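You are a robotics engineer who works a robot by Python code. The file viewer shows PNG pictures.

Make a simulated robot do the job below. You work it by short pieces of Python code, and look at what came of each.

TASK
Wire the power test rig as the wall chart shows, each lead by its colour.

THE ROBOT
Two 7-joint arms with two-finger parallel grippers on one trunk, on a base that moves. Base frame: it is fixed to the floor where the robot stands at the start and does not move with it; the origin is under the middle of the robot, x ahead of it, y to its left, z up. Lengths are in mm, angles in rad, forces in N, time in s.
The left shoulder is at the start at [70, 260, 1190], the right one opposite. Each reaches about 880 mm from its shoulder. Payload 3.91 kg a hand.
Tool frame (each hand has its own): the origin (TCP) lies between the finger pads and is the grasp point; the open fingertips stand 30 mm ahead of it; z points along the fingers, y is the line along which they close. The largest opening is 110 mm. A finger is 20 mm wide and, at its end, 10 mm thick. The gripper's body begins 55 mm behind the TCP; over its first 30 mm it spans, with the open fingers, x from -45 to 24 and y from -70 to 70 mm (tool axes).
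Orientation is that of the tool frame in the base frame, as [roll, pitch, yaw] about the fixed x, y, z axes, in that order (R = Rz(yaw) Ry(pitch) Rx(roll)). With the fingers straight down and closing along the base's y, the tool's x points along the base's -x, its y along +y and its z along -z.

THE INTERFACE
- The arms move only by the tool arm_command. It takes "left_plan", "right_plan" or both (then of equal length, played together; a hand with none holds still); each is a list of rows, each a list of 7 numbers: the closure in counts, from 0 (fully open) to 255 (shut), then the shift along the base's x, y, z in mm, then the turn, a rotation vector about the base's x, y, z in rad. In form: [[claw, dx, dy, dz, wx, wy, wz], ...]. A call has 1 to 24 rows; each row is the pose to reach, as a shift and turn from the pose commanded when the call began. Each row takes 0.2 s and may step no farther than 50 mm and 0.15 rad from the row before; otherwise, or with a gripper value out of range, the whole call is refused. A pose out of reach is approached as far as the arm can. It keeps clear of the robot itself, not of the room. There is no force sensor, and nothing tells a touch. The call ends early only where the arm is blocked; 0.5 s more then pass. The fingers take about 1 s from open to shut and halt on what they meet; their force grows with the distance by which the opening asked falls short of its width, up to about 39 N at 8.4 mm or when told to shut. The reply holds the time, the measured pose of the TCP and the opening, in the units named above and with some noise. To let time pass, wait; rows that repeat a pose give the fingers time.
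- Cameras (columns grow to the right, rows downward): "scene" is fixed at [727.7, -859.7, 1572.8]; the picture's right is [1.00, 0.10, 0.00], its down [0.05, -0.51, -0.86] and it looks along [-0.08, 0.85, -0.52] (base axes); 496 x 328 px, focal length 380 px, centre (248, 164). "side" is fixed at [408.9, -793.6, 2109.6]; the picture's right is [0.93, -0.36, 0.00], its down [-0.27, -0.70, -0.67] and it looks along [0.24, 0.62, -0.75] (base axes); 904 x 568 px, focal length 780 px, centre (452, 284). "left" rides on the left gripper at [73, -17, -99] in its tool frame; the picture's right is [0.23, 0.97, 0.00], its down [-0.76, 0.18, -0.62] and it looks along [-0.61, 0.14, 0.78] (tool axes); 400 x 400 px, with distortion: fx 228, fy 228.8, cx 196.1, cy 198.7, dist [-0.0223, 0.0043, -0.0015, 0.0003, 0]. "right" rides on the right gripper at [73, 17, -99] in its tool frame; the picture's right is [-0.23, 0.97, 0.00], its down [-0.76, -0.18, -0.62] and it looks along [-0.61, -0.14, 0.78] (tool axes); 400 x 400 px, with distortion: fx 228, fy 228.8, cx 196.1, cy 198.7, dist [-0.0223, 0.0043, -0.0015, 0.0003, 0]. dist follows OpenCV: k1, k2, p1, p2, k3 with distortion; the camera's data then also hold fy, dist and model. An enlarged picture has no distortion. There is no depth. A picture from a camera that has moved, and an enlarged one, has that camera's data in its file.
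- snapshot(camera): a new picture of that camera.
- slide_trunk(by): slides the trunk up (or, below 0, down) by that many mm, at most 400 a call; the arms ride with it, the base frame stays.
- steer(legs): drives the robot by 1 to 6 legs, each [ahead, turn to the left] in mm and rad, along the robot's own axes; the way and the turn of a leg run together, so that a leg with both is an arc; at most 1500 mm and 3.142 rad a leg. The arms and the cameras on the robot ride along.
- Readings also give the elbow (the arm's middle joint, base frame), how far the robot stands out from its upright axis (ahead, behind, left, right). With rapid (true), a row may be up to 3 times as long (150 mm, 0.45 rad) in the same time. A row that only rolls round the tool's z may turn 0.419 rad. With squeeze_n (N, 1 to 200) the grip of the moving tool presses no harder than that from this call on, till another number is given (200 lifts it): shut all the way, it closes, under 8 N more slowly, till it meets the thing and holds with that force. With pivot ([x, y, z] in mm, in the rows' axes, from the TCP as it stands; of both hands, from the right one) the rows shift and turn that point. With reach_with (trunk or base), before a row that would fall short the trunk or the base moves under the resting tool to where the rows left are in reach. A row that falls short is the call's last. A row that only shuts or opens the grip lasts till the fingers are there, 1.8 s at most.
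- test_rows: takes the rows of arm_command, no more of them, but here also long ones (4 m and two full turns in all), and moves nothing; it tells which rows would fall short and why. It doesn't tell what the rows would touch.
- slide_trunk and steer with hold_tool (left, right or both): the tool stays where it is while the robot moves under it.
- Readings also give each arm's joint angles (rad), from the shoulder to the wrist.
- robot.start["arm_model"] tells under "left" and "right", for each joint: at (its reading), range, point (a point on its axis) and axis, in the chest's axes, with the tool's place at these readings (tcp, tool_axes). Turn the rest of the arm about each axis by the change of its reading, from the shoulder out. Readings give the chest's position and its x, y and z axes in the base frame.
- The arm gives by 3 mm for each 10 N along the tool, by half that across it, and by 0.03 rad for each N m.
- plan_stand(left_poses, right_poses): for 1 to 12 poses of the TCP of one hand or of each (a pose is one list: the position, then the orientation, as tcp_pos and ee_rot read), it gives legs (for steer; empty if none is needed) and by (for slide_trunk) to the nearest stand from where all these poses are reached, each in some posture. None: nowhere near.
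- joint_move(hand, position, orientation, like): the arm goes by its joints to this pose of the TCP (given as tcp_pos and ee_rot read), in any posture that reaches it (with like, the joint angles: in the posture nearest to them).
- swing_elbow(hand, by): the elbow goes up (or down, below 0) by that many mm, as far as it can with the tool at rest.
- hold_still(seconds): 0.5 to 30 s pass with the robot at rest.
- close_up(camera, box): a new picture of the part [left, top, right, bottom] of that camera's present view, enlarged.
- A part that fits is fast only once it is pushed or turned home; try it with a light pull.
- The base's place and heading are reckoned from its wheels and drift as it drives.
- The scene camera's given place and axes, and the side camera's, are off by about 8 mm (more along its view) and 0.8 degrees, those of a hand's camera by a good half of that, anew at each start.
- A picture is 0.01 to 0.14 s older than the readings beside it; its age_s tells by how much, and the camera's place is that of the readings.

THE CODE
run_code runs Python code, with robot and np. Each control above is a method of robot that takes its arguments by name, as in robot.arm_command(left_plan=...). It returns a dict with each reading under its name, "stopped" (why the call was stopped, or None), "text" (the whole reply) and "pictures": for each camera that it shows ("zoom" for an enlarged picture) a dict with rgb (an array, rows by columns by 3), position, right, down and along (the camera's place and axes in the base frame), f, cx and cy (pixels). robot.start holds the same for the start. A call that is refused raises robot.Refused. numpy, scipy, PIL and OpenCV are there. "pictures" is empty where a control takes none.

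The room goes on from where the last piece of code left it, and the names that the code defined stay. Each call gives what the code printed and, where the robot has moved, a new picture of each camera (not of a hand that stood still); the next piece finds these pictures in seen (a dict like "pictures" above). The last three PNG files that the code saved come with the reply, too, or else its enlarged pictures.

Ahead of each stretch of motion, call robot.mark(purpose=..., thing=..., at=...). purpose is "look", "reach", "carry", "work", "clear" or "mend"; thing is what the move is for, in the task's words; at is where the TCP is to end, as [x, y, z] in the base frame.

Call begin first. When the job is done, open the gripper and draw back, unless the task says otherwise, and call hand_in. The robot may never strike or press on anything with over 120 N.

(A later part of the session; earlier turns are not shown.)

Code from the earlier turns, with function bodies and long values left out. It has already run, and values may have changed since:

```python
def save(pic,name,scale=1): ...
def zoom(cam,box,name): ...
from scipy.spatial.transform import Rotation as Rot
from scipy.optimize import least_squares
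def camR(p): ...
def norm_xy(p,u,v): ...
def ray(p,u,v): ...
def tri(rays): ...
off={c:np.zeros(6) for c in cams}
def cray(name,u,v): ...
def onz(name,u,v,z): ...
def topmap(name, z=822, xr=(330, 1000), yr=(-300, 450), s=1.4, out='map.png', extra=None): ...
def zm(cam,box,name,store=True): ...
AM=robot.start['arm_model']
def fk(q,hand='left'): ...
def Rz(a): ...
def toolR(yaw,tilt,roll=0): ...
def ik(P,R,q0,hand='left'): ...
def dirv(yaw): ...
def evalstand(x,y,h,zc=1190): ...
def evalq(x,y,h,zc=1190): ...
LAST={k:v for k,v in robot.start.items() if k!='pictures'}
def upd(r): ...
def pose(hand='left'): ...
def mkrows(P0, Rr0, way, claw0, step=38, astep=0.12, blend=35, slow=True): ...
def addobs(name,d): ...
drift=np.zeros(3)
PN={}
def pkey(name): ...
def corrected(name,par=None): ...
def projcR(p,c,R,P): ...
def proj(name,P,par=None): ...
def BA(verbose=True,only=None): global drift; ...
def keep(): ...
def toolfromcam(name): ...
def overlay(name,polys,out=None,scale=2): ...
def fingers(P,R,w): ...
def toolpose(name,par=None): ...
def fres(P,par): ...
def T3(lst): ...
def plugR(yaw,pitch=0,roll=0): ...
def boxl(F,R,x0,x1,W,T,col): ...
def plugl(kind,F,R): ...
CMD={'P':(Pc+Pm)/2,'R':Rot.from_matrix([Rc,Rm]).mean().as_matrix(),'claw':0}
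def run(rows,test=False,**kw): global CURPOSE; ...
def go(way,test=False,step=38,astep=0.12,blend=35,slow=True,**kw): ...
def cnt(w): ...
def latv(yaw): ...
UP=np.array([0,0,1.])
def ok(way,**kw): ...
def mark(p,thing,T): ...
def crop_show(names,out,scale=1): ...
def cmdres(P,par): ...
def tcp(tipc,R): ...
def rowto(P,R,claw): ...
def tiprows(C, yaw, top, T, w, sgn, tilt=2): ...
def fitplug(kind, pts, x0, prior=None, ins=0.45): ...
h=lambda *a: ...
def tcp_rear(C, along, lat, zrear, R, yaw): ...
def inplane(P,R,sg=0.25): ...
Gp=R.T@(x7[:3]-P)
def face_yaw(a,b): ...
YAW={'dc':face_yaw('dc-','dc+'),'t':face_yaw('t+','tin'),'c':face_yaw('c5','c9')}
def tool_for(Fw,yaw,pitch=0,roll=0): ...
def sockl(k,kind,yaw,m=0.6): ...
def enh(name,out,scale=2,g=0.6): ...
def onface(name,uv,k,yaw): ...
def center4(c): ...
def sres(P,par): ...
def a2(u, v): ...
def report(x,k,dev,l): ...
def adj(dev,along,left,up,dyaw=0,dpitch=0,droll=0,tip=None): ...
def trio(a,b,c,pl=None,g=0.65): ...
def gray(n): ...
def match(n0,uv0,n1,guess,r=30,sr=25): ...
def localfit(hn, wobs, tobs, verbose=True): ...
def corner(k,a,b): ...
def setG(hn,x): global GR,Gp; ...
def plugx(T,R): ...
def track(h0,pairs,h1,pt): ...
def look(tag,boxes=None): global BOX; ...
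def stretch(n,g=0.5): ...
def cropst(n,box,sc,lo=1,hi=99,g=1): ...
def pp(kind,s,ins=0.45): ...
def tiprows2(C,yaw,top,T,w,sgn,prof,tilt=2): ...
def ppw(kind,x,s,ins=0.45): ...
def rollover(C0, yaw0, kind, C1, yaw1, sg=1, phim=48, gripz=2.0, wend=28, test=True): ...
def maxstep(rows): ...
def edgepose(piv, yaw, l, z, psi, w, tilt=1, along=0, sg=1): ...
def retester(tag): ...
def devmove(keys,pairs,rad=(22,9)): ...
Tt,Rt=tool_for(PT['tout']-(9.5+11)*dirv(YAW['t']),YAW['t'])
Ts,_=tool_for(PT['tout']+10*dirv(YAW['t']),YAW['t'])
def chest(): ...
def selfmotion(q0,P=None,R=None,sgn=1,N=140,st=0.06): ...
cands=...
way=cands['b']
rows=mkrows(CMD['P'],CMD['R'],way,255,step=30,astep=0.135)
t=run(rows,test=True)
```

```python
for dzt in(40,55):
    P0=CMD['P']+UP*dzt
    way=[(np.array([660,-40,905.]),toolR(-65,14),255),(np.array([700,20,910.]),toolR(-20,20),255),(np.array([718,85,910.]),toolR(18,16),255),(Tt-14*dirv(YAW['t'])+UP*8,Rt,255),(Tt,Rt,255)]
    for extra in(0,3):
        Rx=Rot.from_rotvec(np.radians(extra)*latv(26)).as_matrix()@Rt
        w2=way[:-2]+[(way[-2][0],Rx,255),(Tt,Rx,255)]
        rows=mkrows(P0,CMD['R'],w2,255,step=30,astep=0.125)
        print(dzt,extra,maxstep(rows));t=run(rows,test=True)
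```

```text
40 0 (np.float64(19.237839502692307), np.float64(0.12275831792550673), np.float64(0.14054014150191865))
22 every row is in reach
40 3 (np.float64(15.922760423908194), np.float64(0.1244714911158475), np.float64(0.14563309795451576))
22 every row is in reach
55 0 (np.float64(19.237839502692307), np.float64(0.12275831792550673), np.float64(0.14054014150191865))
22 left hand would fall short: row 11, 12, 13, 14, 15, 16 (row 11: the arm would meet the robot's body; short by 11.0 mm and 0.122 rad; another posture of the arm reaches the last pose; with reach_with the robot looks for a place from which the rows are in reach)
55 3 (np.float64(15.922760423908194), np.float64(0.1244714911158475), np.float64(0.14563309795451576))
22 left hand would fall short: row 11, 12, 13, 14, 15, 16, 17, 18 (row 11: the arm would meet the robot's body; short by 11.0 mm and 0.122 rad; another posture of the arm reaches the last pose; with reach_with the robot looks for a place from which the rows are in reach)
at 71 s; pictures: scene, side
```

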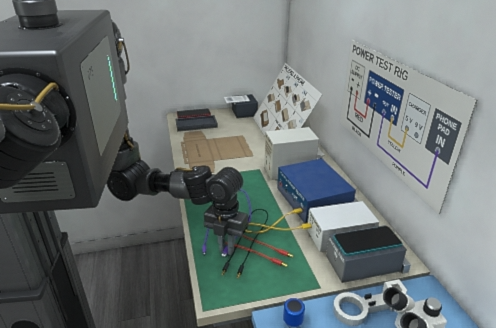

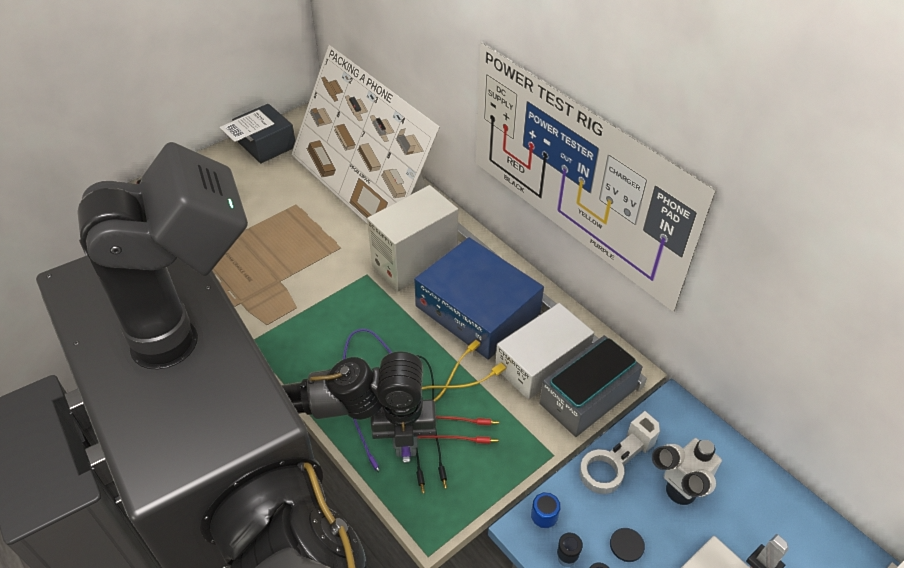

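```python
mark('carry','purple lead big plug',Tt)
r=upd(robot.slide_trunk(by=40));print(r['text']);CMD['P']=CMD['P']+UP*40
print(pose()[0]-CMD['P'])
rows=mkrows(CMD['P'],CMD['R'],way,255,step=30,astep=0.125);print(maxstep(rows))
t=run(rows+[rowto(Ts,Rt,255)],test=True)
if 'every row' in t['text']:
    r=run(rows)
    n=look(33,[[158,160,232,234],[435,308,480,343],[270,186,306,210]])
    trio(*n)
```

```text
t: 72.2
left_tcp_pos: [595.4, -82.9, 890.6]
left_ee_rot: [-3.141, 0.03, 1.28]
left_gripper_width: 14.6
left_joint angles: [-0.003, -0.061, -0.497, 1.831, -0.087, -1.859, -1.497]
left_elbow: [304.3, 9.9, 1021.3]
right_tcp_pos: [504.2, -731.9, 1111.0]
right_ee_rot: [3.141, -0.001, -2.923]
right_gripper_width: 109.8
right_joint angles: [0.665, 2.121, -1.389, 2.428, -0.827, -0.147, 1.866]
right_elbow: [357.7, -816.6, 1539.3]
trunk travel left (down, up): [-910.0, 30.0]
robot x, y, heading: [258.3, -225.3, 0.221]
stands out: [422.0, 284.0, 323.0, 666.0]
chest position: [257.9, -227.5, 1399.7]
chest axes: [[0.9765, 0.2157, -0.0003], [-0.2157, 0.9765, 0.0005], [0.0004, -0.0004, 1.0]]
[ 0.68 -1.35 -1.08]
(np.float64(19.237839502692307), np.float64(0.12275831792550673), np.float64(0.14054014150191865))
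23 every row is in reach
p33 rows 22 stopped None t 77.4 cmd [749.05 113.39 884.22] err [ 0.35 -0.49  0.28] [-0.26  0.35 -1.91] w 14.6 q [0.417, -0.049, -0.248, 1.278, 0.962, -1.621, -0.476] chest [257.2, -227.2, 1399.7]
at 78 s; pictures: scene, right, left, side, o1.png, o2.png, o3.png
```

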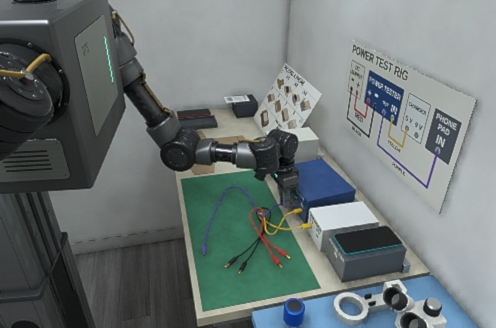

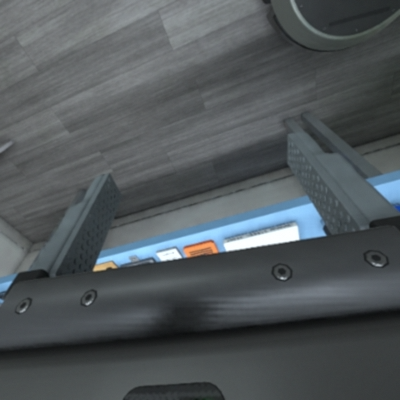

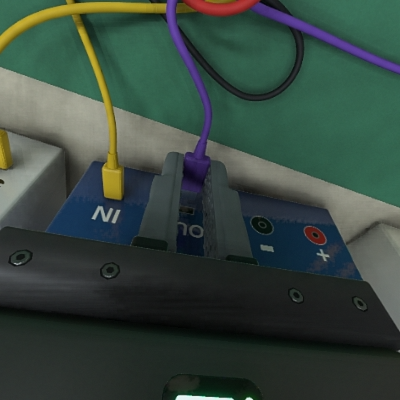

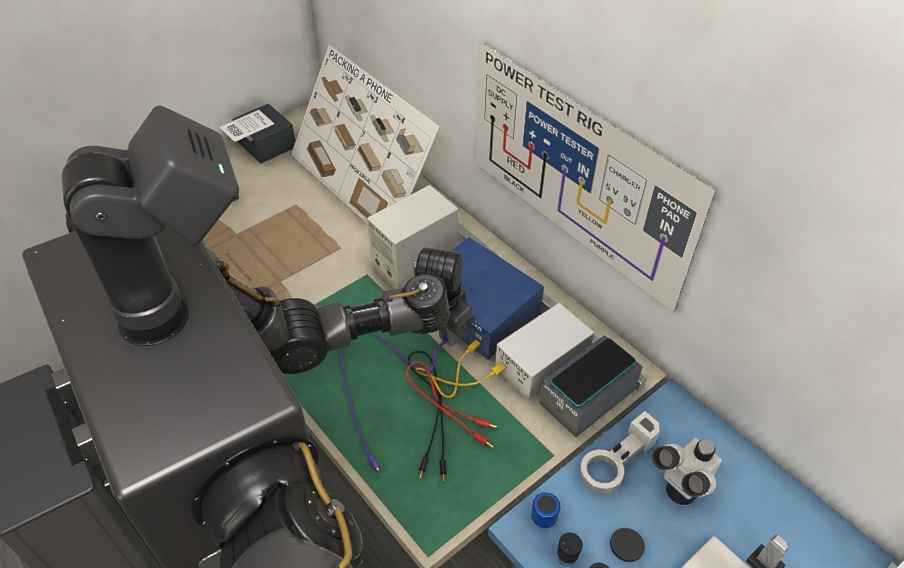

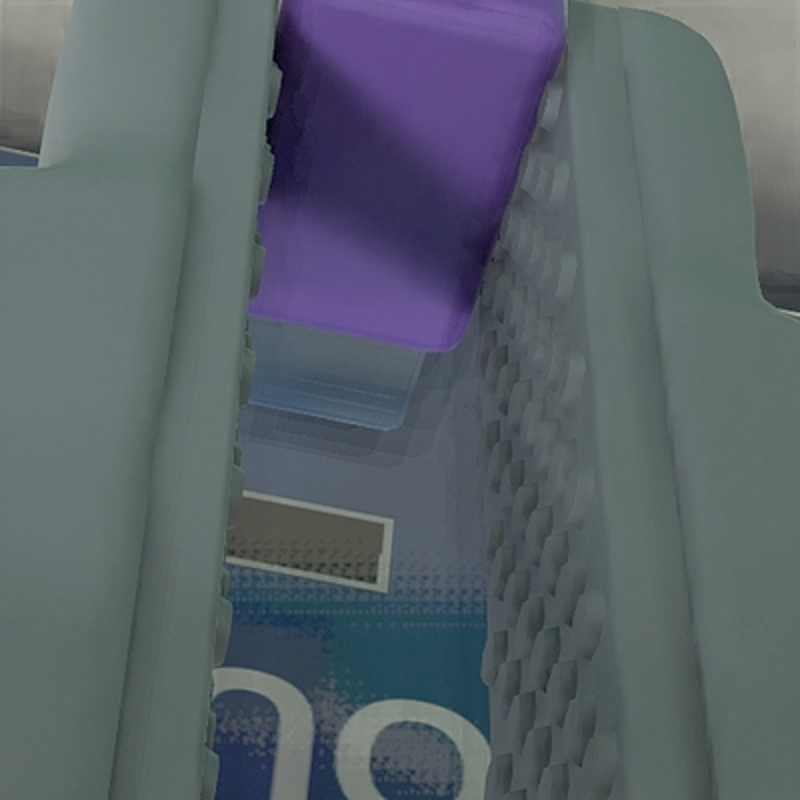

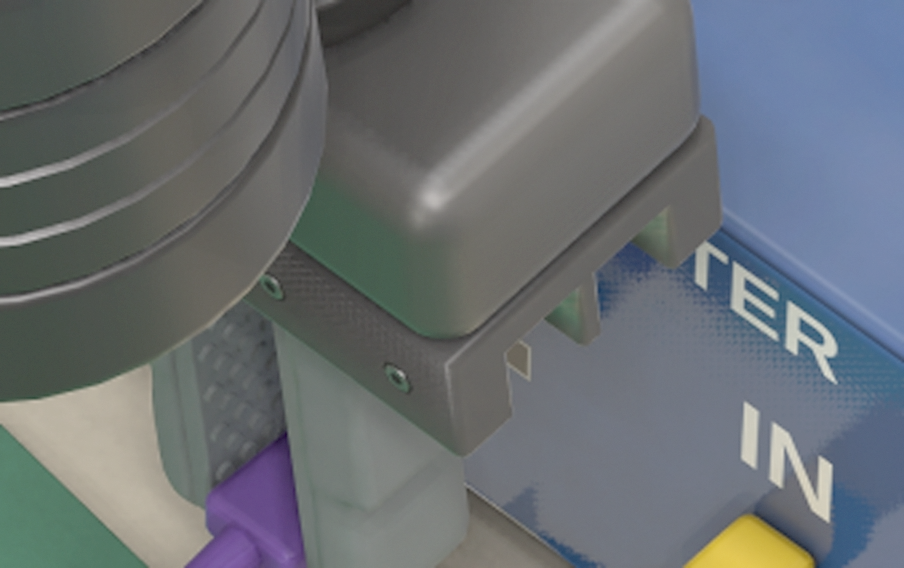

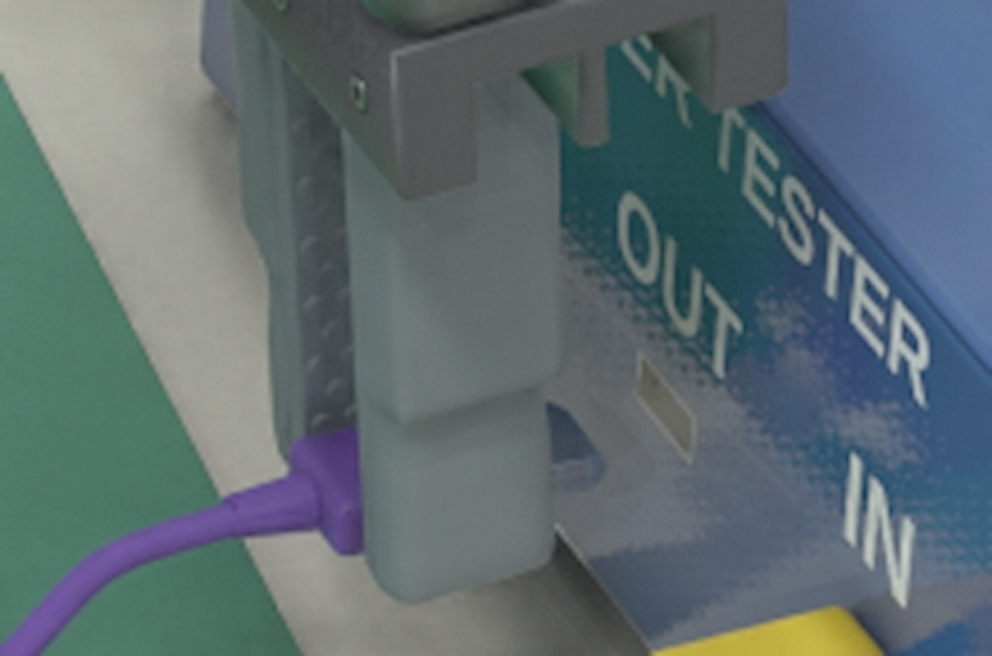

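```python
a,b,c=look('33',[[158,160,232,234],[432,312,480,350],[270,186,306,210]])
T,R=toolpose(a);x=plugx(T,R);print(x);report(x,'tout','t',9.5)
pl=plugl('A',x[:3],plugR(*x[3:]))+[([corner('tout',*s) for s in[(1,1),(1,-1),(-1,-1),(-1,1),(1,1)]],(255,0,255))]
trio(a,b,c,pl)
```

```text
[761.66 119.16 857.09  26.39   0.03   0.09]
tip rel socket: along -12.03 left 0.69 up -1.14 | dyaw -0.00 pitch 0.03 roll 0.09
at 78 s; pictures: o1.png, o2.png, o3.png
```

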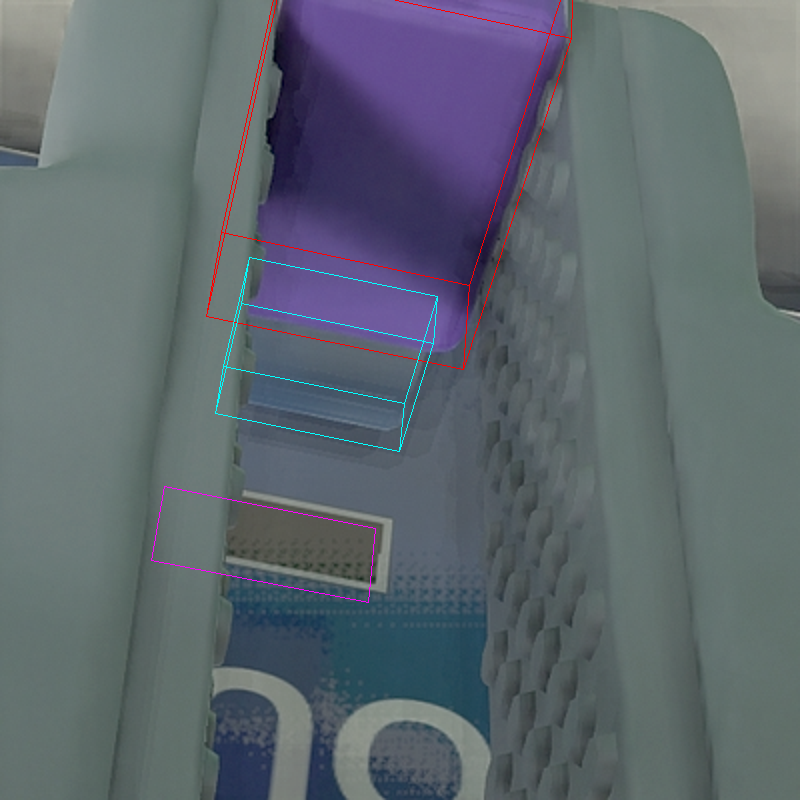

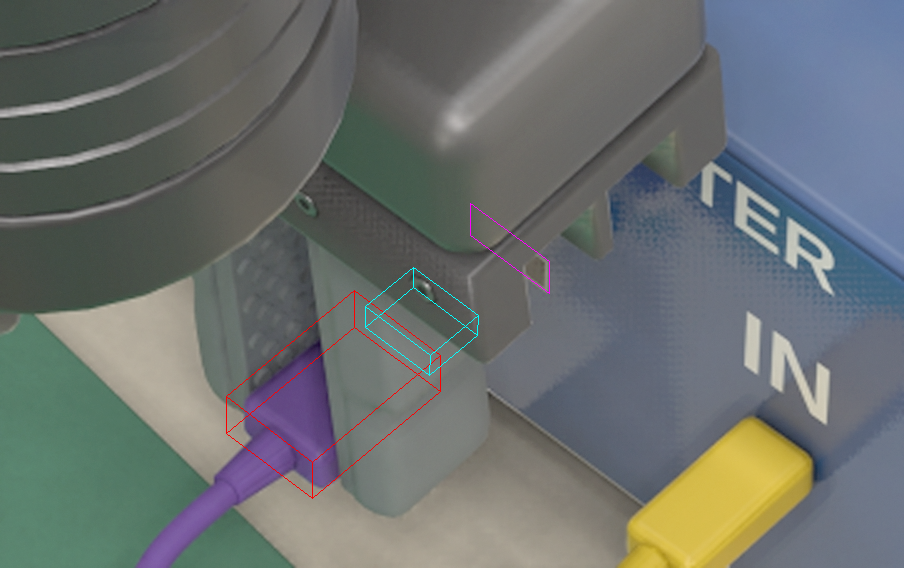

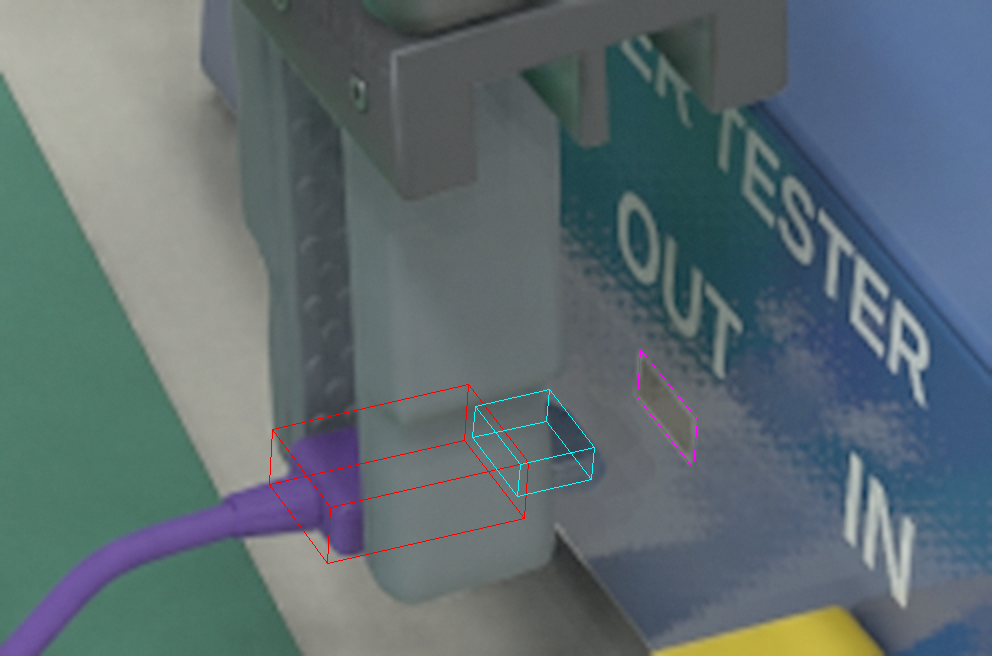

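```python
zm('left',[172,184,208,220],'l33_c',False);zm('scene',[278,196,298,209.2],'c33_h',False)
trio('l33_c',b,'c33_h',None,g=0.6)
```

```text
at 78 s; pictures: o1.png, o2.png, o3.png
```

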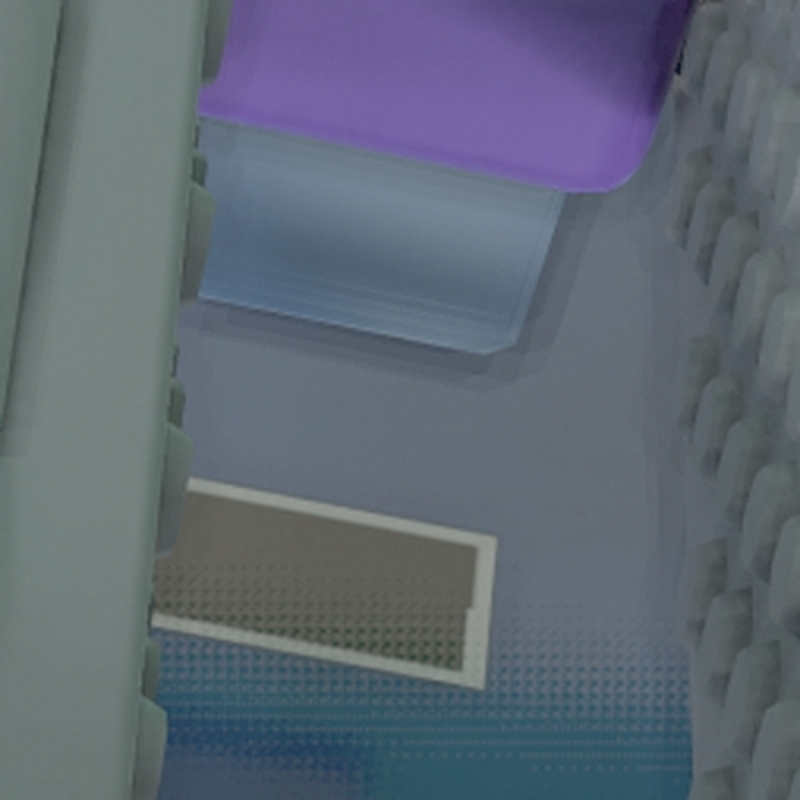

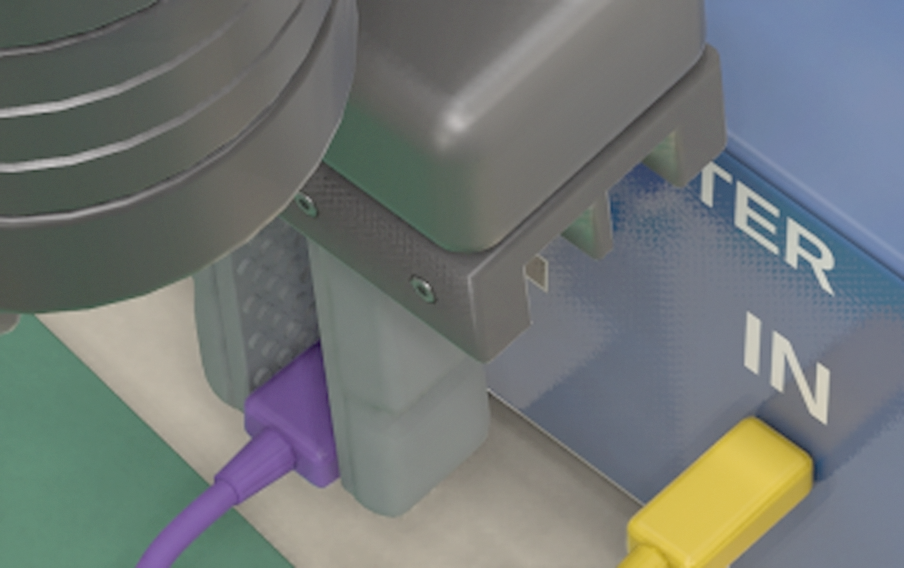

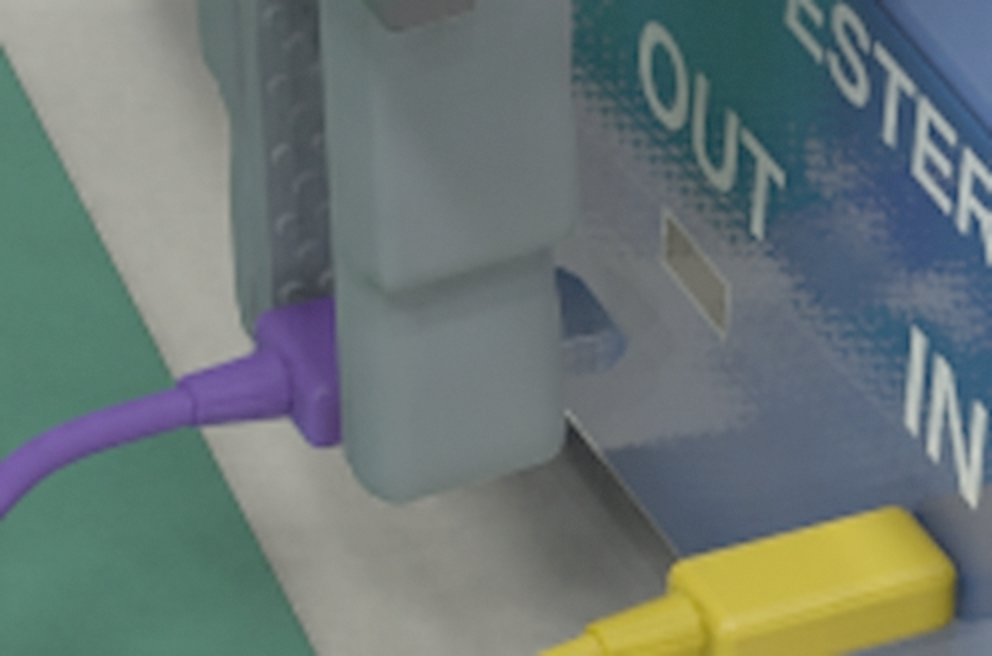

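```python
def jointfit(hn,kind,wobs,pobs,x0,extra=None,sgp=0.25,verbose=True):
    k=pkey(hn)
    def res(v):
        par=(off,drift,{**PN,k:v[:6]});x=v[6:];T,R=toolpose(hn,par);r=list(v[:6]/[1.2,1.2,1.2,.001,.001,.001])
        for n,X,uv,sg in wobs: r+=list((proj(n,X,par)-uv)/sg)
        for n,s_,uv,sg in pobs: r+=list((proj(n,ppw(kind,x,s_),par)-uv)/sg)
        r+=inplane(T,R,sgp)(x)
        if extra: r+=list(extra(x,T,R))
        return np.array(r)
    s=least_squares(res,np.r_[np.zeros(6),x0],x_scale=[1,1,1,.001,.001,.001,1,1,1,1,1,1]);PN[k]=s.x[:6]
    sd=np.sqrt(np.diag(np.linalg.inv(s.jac.T@s.jac)));T,R=toolpose(hn)
    if verbose: print('local',s.x[:3],'bias',T-CMD['P'],'x',s.x[6:],'sd',sd[6:],'res',s.fun[6:].round(1))
    return s.x[6:],T,R
wobs=[('l33_c',corner('tout',1,-1),h(498,538),1.5),('l33_c',corner('tout',1,1),h(486,690),1.5)]
pobs=[('l33_c',[7.3,6,2.25],h(516,347),3),('l33_c',(0,1,1),h(622,186),3),
 ('s33_g',(-1,1,1),np.array([247,412]),3),('s33_g',(-1,-1,-1),np.array([325,488]),3),('s33_g',[-35,0,0],np.array([224,491]),3),
 ('c33_g',(-1,1,1),h(293,444),2),('c33_g',(-1,-1,-1),h(340,556),2),('c33_g',[-35,0,0],h(226,517),2),('c33_g',[7.3,-6,2.25],h(590,457),2),('c33_g',[7.3,-6,-2.25],h(589,489),2),('c33_g',[7.3,6,2.25],h(556,402),2)]
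x,T,R=jointfit('l33_c','A',wobs,pobs,x,extra=lambda x,T,R:[(x[5]-0)/1.0])
report(x,'tout','t',9.5)
print(Gp,R.T@(x[:3]-T))
pl=plugl('A',x[:3],plugR(*x[3:]))+[([corner('tout',*s) for s in[(1,1),(1,-1),(-1,-1),(-1,1),(1,1)]],(255,0,255))]
trio(a,b,c,pl)
```

```text
local [ 1.23 -0.6   0.33] bias [ 0.01 -0.9  -0.32] x [763.28 118.39 856.88  25.41   0.75  -1.14] sd [0.16 0.19 0.25 0.44 0.64 0.88] res [ 0.3 -0.3 -0.2  0.2 -0.5 -1.3  0.2  1.5 -1.5 -3.8 -0.4  2.1  1.4  0.4 -0.7 -0.8  0.4  1.8  1.6  0.9  0.1  0.1 -0.  -0.  -2.3 -0.4 -0.5  0.4 -1.1]
tip rel socket: along -10.92 left -0.87 up -1.23 | dyaw -0.98 pitch 0.75 roll -1.14
[-12.6    0.16  27.76] [-12.83  -0.12  28.33]
at 78 s; pictures: o1.png, o2.png, o3.png
```

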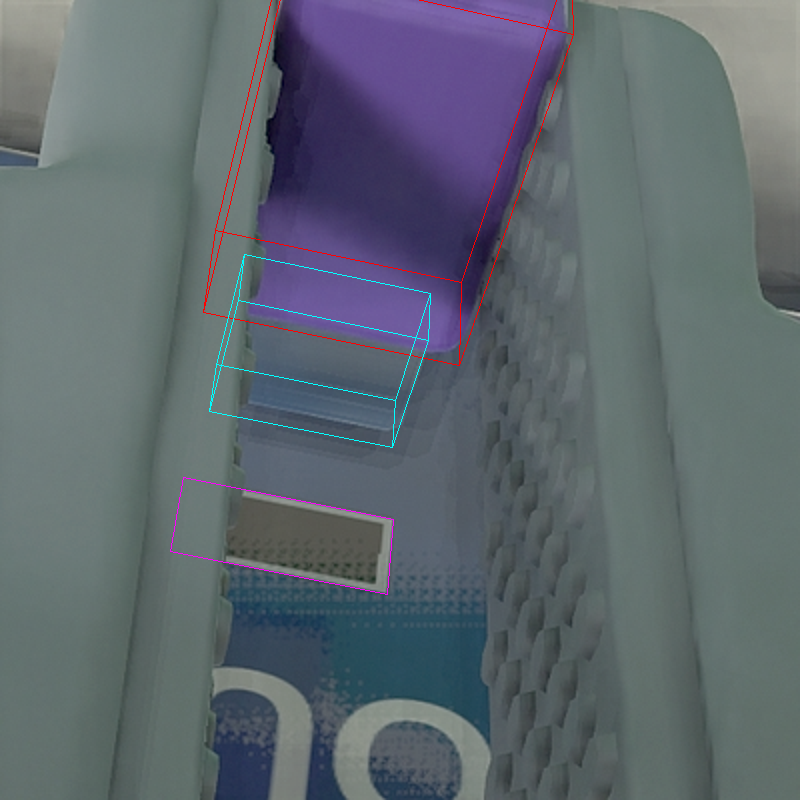

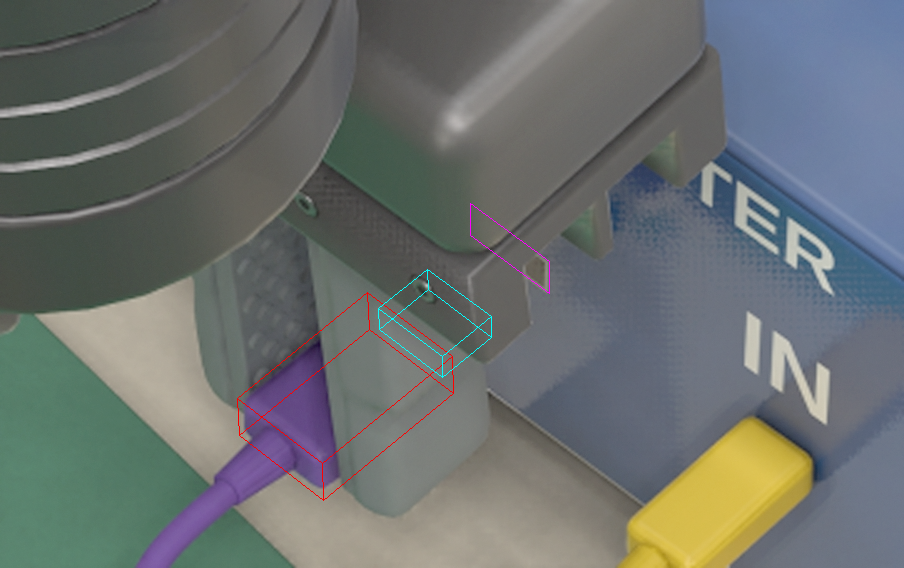

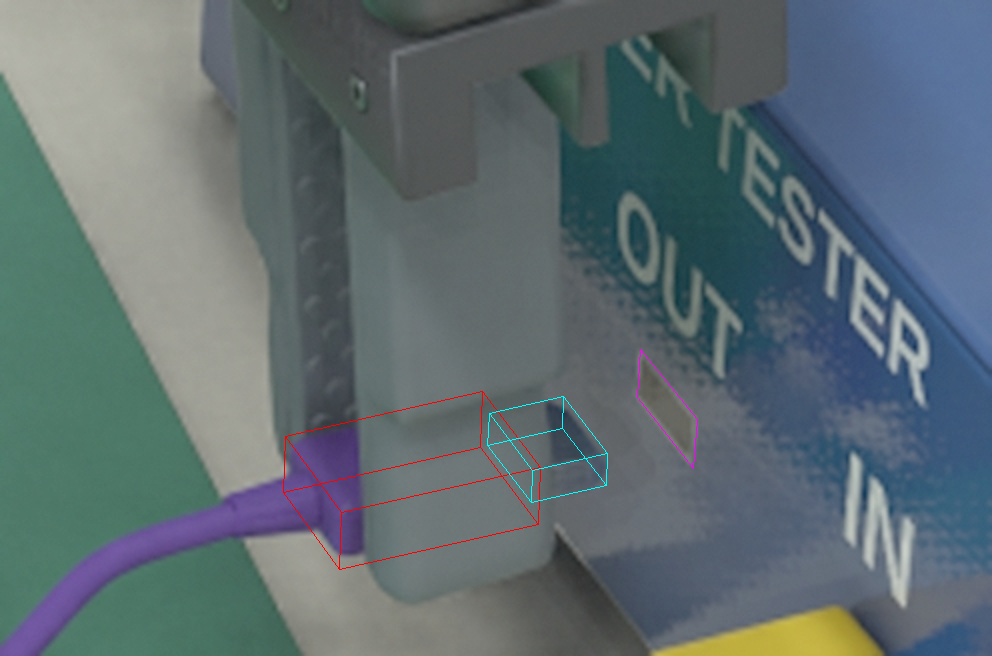

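```python
setG('l33_c',x)
tip=ppw('A',x,[9.5,0,0])
P1,R1=adj('t',8.4,0.75,1.1,dyaw=0.6,dpitch=-0.3,tip=tip)
print(ok([(P1,R1,255)]))
mark('carry','purple lead, big plug to tester OUT',P1)
r=go([(P1,R1,255)])
a,b,c=look('34');zm('left',[172,184,208,220],'l34_c',False);zm('scene',[278,196,298,209.2],'c34_h',False)
trio('l34_c',b,'c34_h',None,g=0.6)
```

```text
True
p34 rows 1 stopped None t 78.3 cmd [756.46 117.62 885.45] err [-0.46 -2.32 -0.15] [ 2.53 -0.76 -5.21] w 14.6 q [0.438, -0.058, -0.229, 1.246, 0.949, -1.607, -0.471] chest [257.9, -227.2, 1400.3]
at 78 s; pictures: scene, left, side, o1.png, o2.png, o3.png
```

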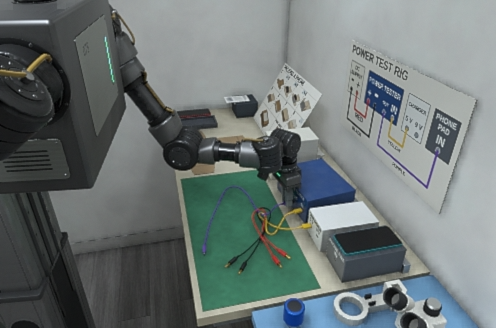

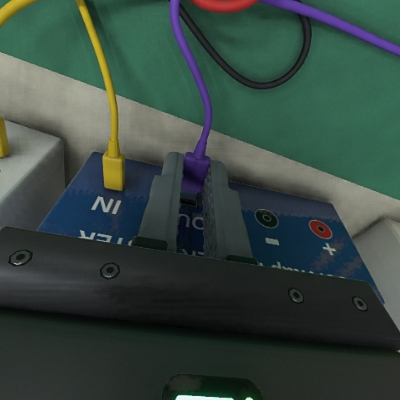

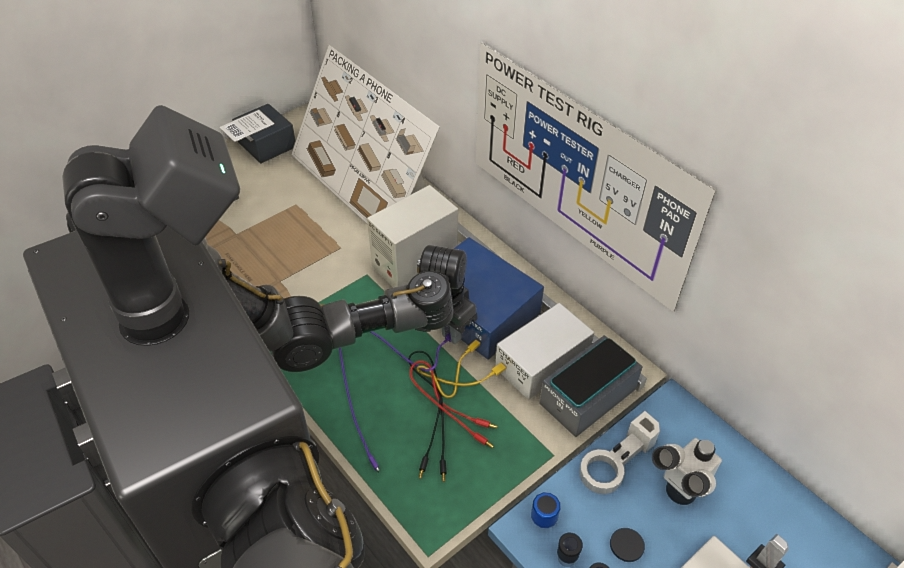

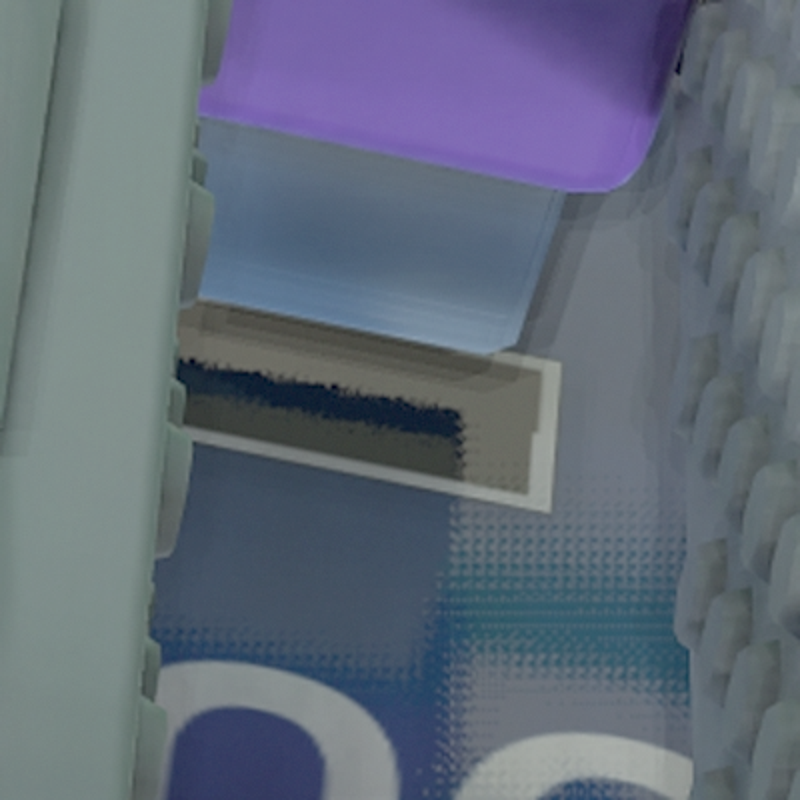

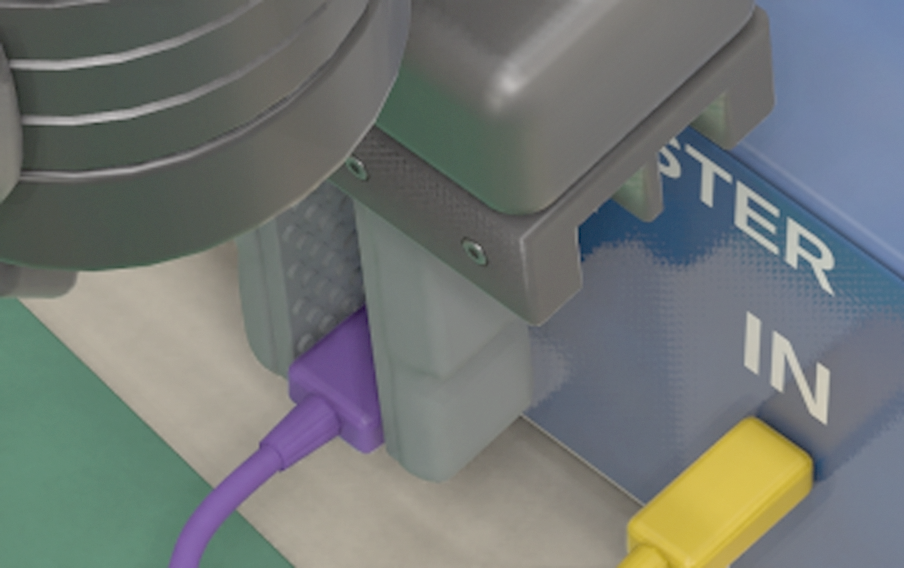

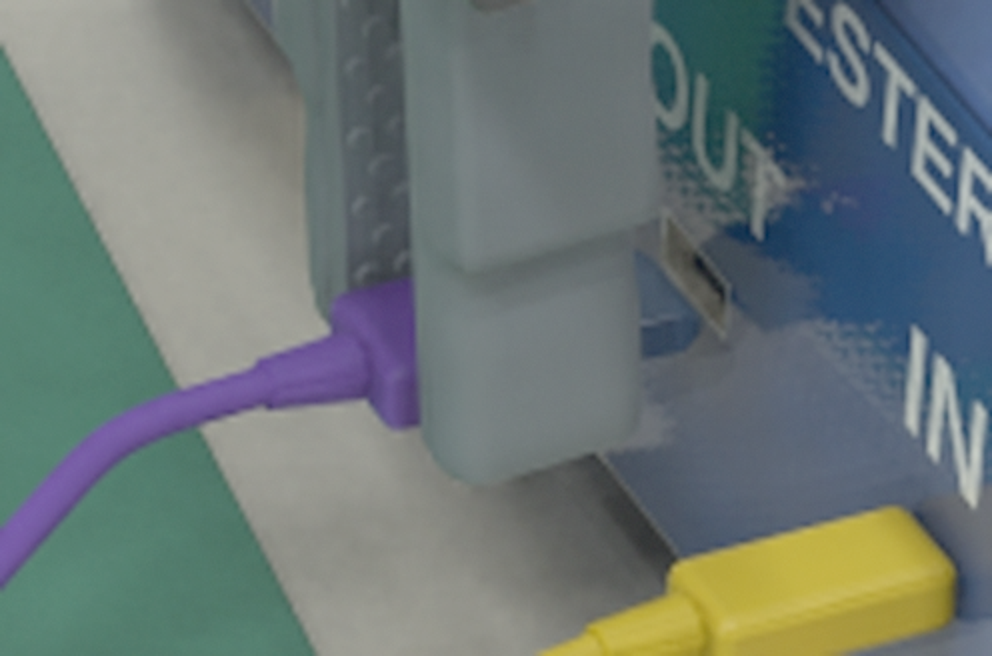

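```python
wobs=[('l34_c',corner('tout',1,-1),h(561,361),1.5),('l34_c',corner('tout',1,1),h(550,513),1.5)]
tobs=track('l33_c',[('s33_g','s34_g',30,1.0),('c33_g','c34_g',16,0.7)],'l34_c',pp('A',[-26,0,0]))
T,R=localfit('l34_c',wobs,tobs);x=plugx(T,R);report(x,'tout','t',9.5)
pl=plugl('A',x[:3],plugR(*x[3:]))+[([corner('tout',*s) for s in[(1,1),(1,-1),(-1,-1),(-1,1),(1,1)]],(255,0,255))]
trio('l34_c',b,'c34_h',pl,g=0.6)
```

```text
s34_g match 0.984; c34_g match 0.973; local [ 0.42 -1.4   0.08] sd [0.17 0.2  0.2 ] res [ 0.1  0.4  0.1  0.5 -0.2 -0.8  0.5 -0.5] bias [ 0.1  -2.04 -1.  ]
tip rel socket: along -2.89 left -1.19 up -0.74 | dyaw -0.52 pitch 0.59 roll -1.04
at 78 s; pictures: o1.png, o2.png, o3.png
```

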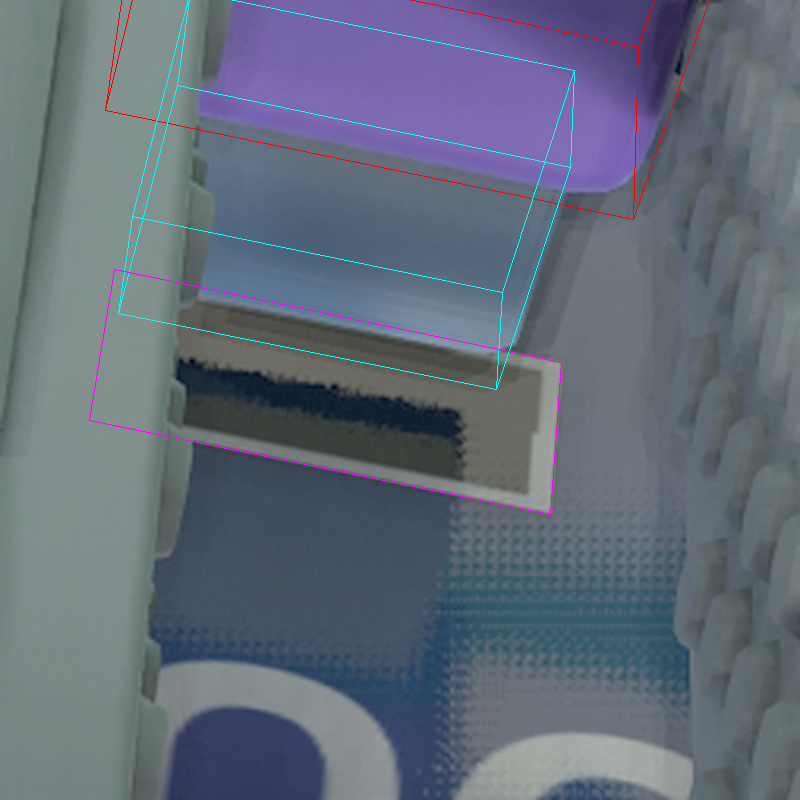

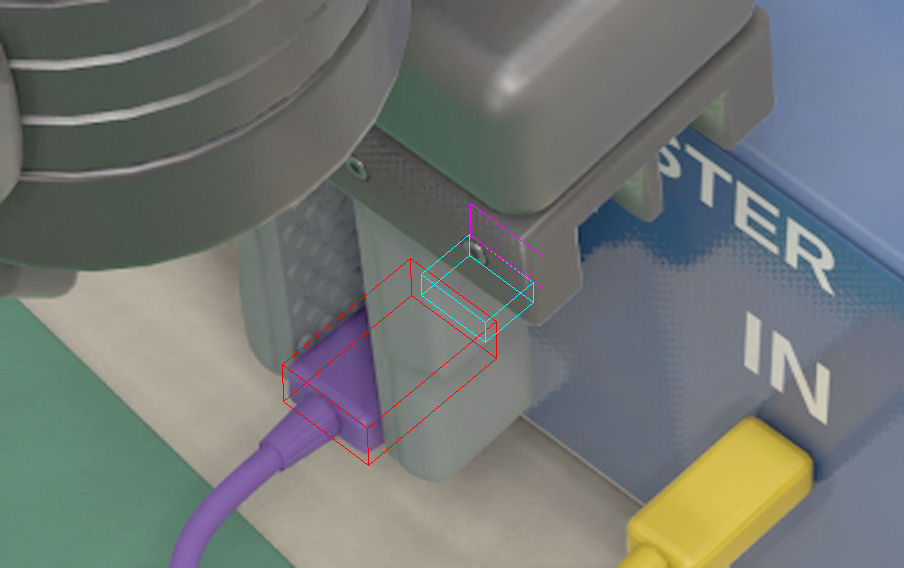

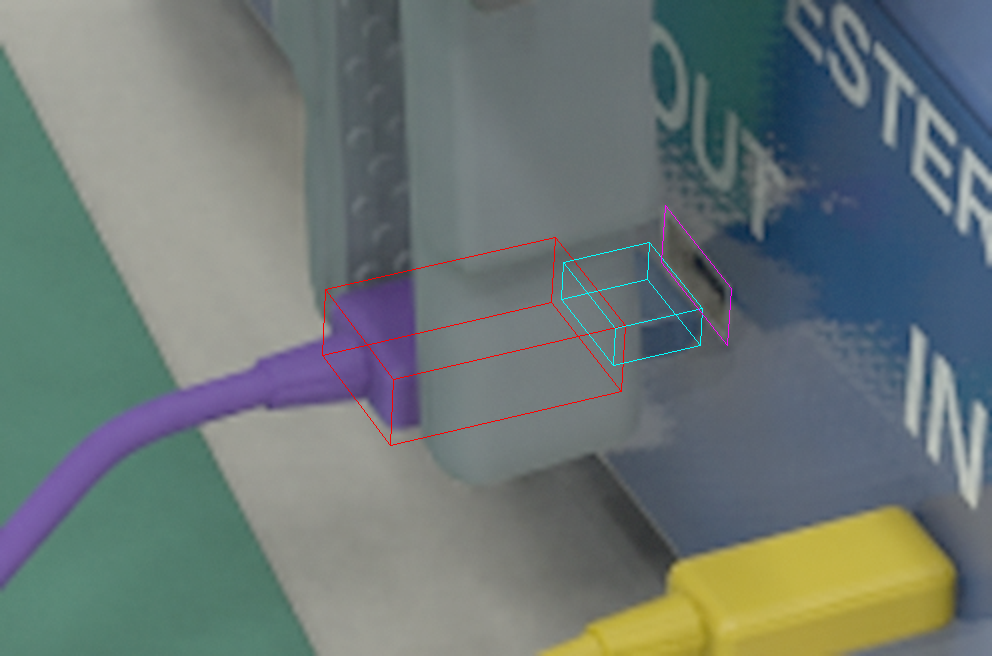

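```python
tip=ppw('A',x,[9.5,0,0])
W=[adj('t',s,1.2,0.8,dyaw=0.3,tip=tip) for s in(1.0,4.0,8.0)]
rows=[rowto(P,R_,255) for P,R_ in W]
mark('work','purple lead, big plug into tester OUT',W[-1][0])
r=run(rows)
a,b,c=look('35');zm('left',[172,184,208,220],'l35_c',False);zm('scene',[278,196,298,209.2],'c35_h',False)
trio('l35_c',b,'c35_h',None,g=0.6)
```

```text
p35 rows 3 stopped None t 79.3 cmd [763.14 122.13 886.25] err [-0.84 -2.43  0.25] [-0.62  3.26 -1.53] w 14.6 q [0.457, -0.065, -0.204, 1.215, 0.935, -1.599, -0.469] chest [256.8, -228.2, 1399.9]
at 79 s; pictures: scene, left, side, o1.png, o2.png, o3.png
```

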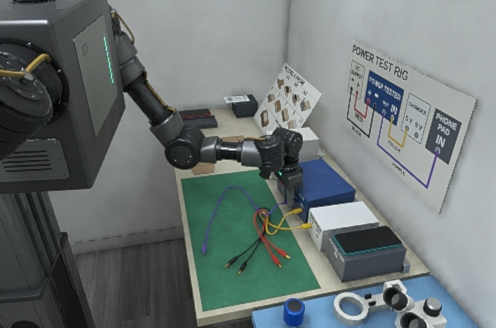

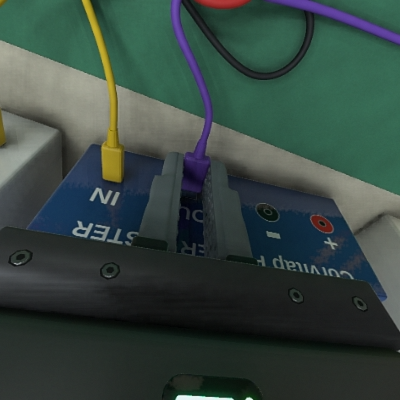

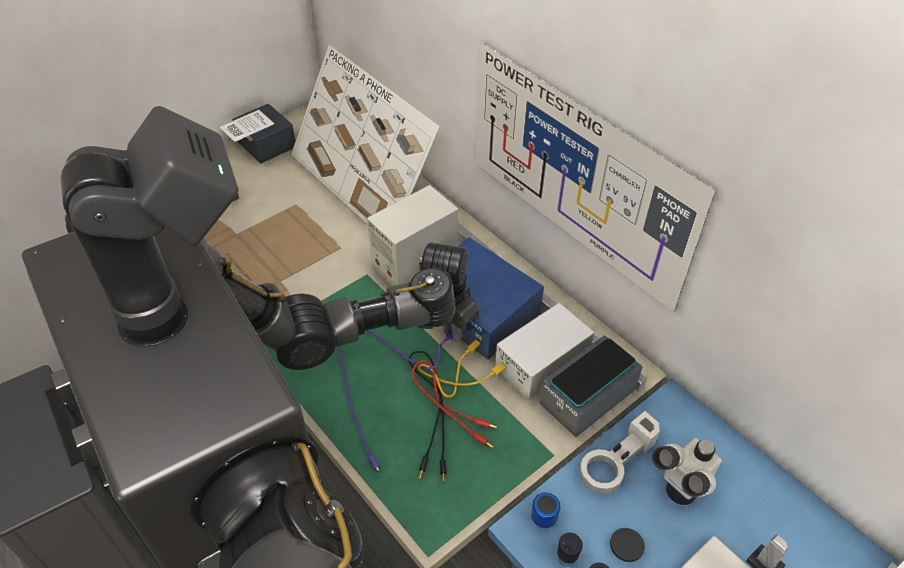

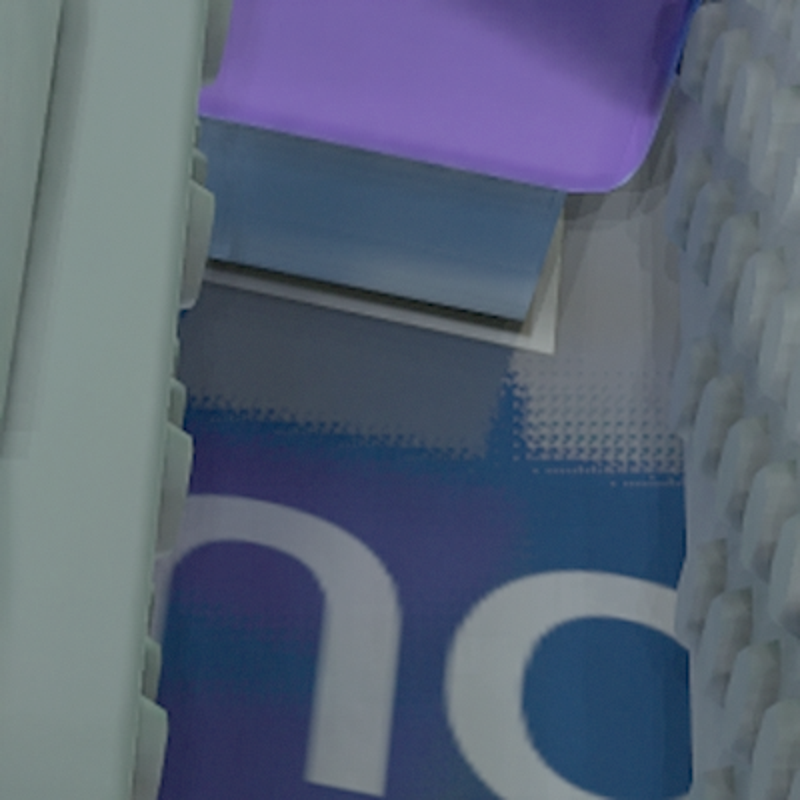

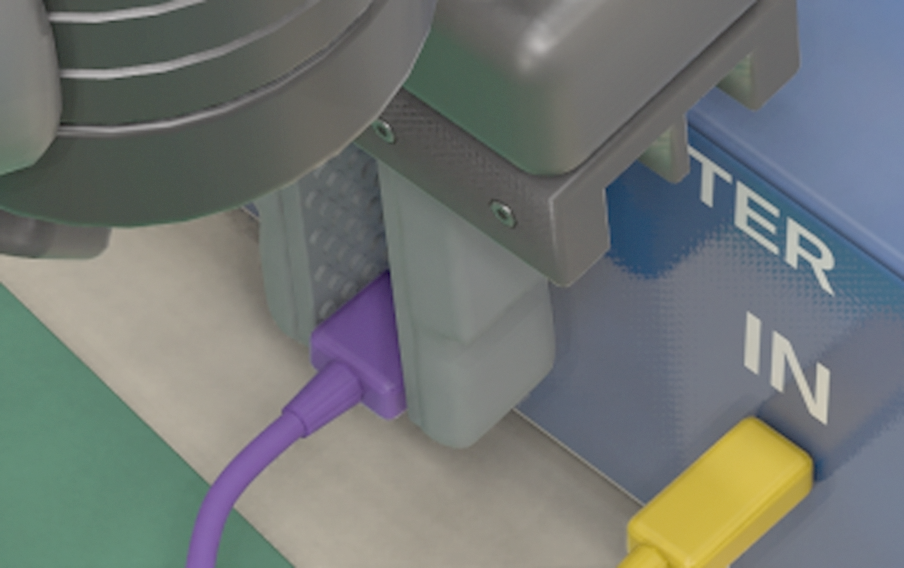

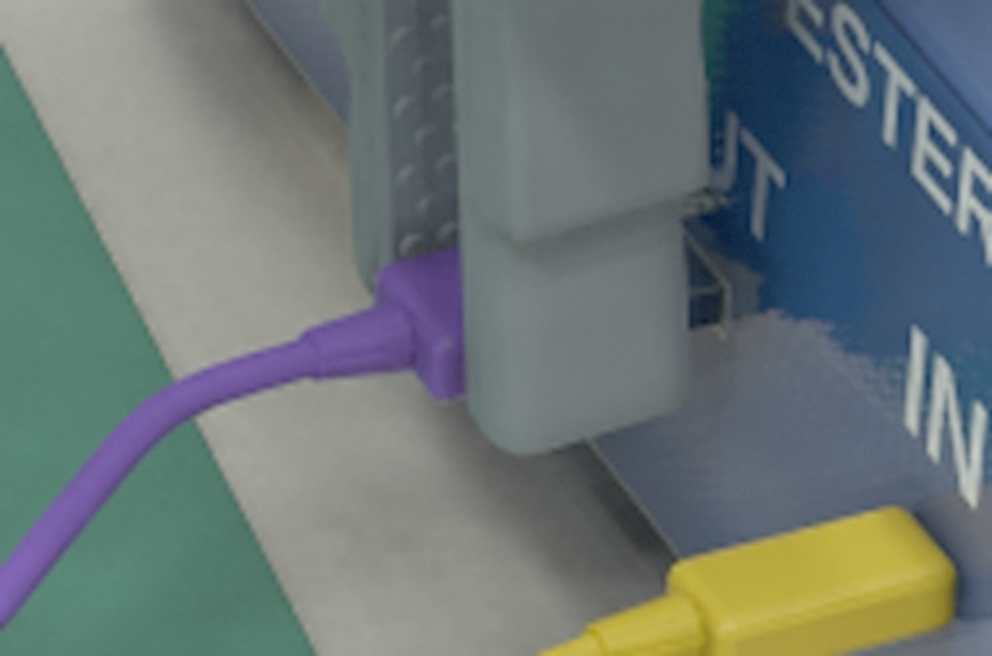

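```python
wobs=[('l35_c',corner('tout',1,1),h(554,353),1.5)]
tobs=track('l34_c',[('s34_g','s35_g',30,1.0),('c34_g','c35_g',16,0.7)],'l35_c',pp('A',[-26,0,0]))
T,R=localfit('l35_c',wobs,tobs);x=plugx(T,R);report(x,'tout','t',9.5)
```

```text
s35_g match 0.951; c35_g match 0.953; local [ 0.28 -0.74  1.12] sd [0.17 0.21 0.21] res [-0.   0.8  0.2 -0.6  0.4 -0.5] bias [-2.13 -3.15 -0.23]
tip rel socket: along 2.49 left 0.04 up 0.71 | dyaw -0.04 pitch 0.34 roll -1.12
at 79 s; pictures: none, as the robot has not moved
```

```python
W=[adj('t',s,0,-0.4) for s in(3.5,7.0,10.0)]
rows=[rowto(P,R_,255) for P,R_ in W]
mark('work','purple lead, big plug into tester OUT',W[-1][0])
r=run(rows)
a,b,c=look('36');zm('left',[172,184,208,220],'l36_c',False);zm('scene',[278,196,298,209.2],'c36_h',False)
tobs=track('l35_c',[('s35_g','s36_g',30,1.0),('c35_g','c36_g',16,0.7)],'l36_c',pp('A',[-26,0,0]))
T,R=localfit('l36_c',[],tobs);x=plugx(T,R);report(x,'tout','t',9.5)
trio('l36_c',b,'c36_h',None,g=0.6)
```

```text
p36 rows 3 stopped None t 80.3 cmd [772.09 126.58 885.85] err [-4.39 -5.58  1.75] [-9.18 13.5   0.23] w 14.6 q [0.487, -0.077, -0.173, 1.164, 0.911, -1.587, -0.469] chest [254.9, -228.9, 1400.5]
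s36_g match 0.806; c36_g match 0.813; local [ 0.12 -1.12 -0.6 ] sd [0.18 0.39 0.39] res [-0.2 -0.   0.2 -0.1] bias [-4.77 -4.77  0.28]
tip rel socket: along 8.98 left -0.29 up 0.45 | dyaw -0.02 pitch -0.54 roll -1.25
at 80 s; pictures: scene, left, side, o1.png, o2.png, o3.png
```

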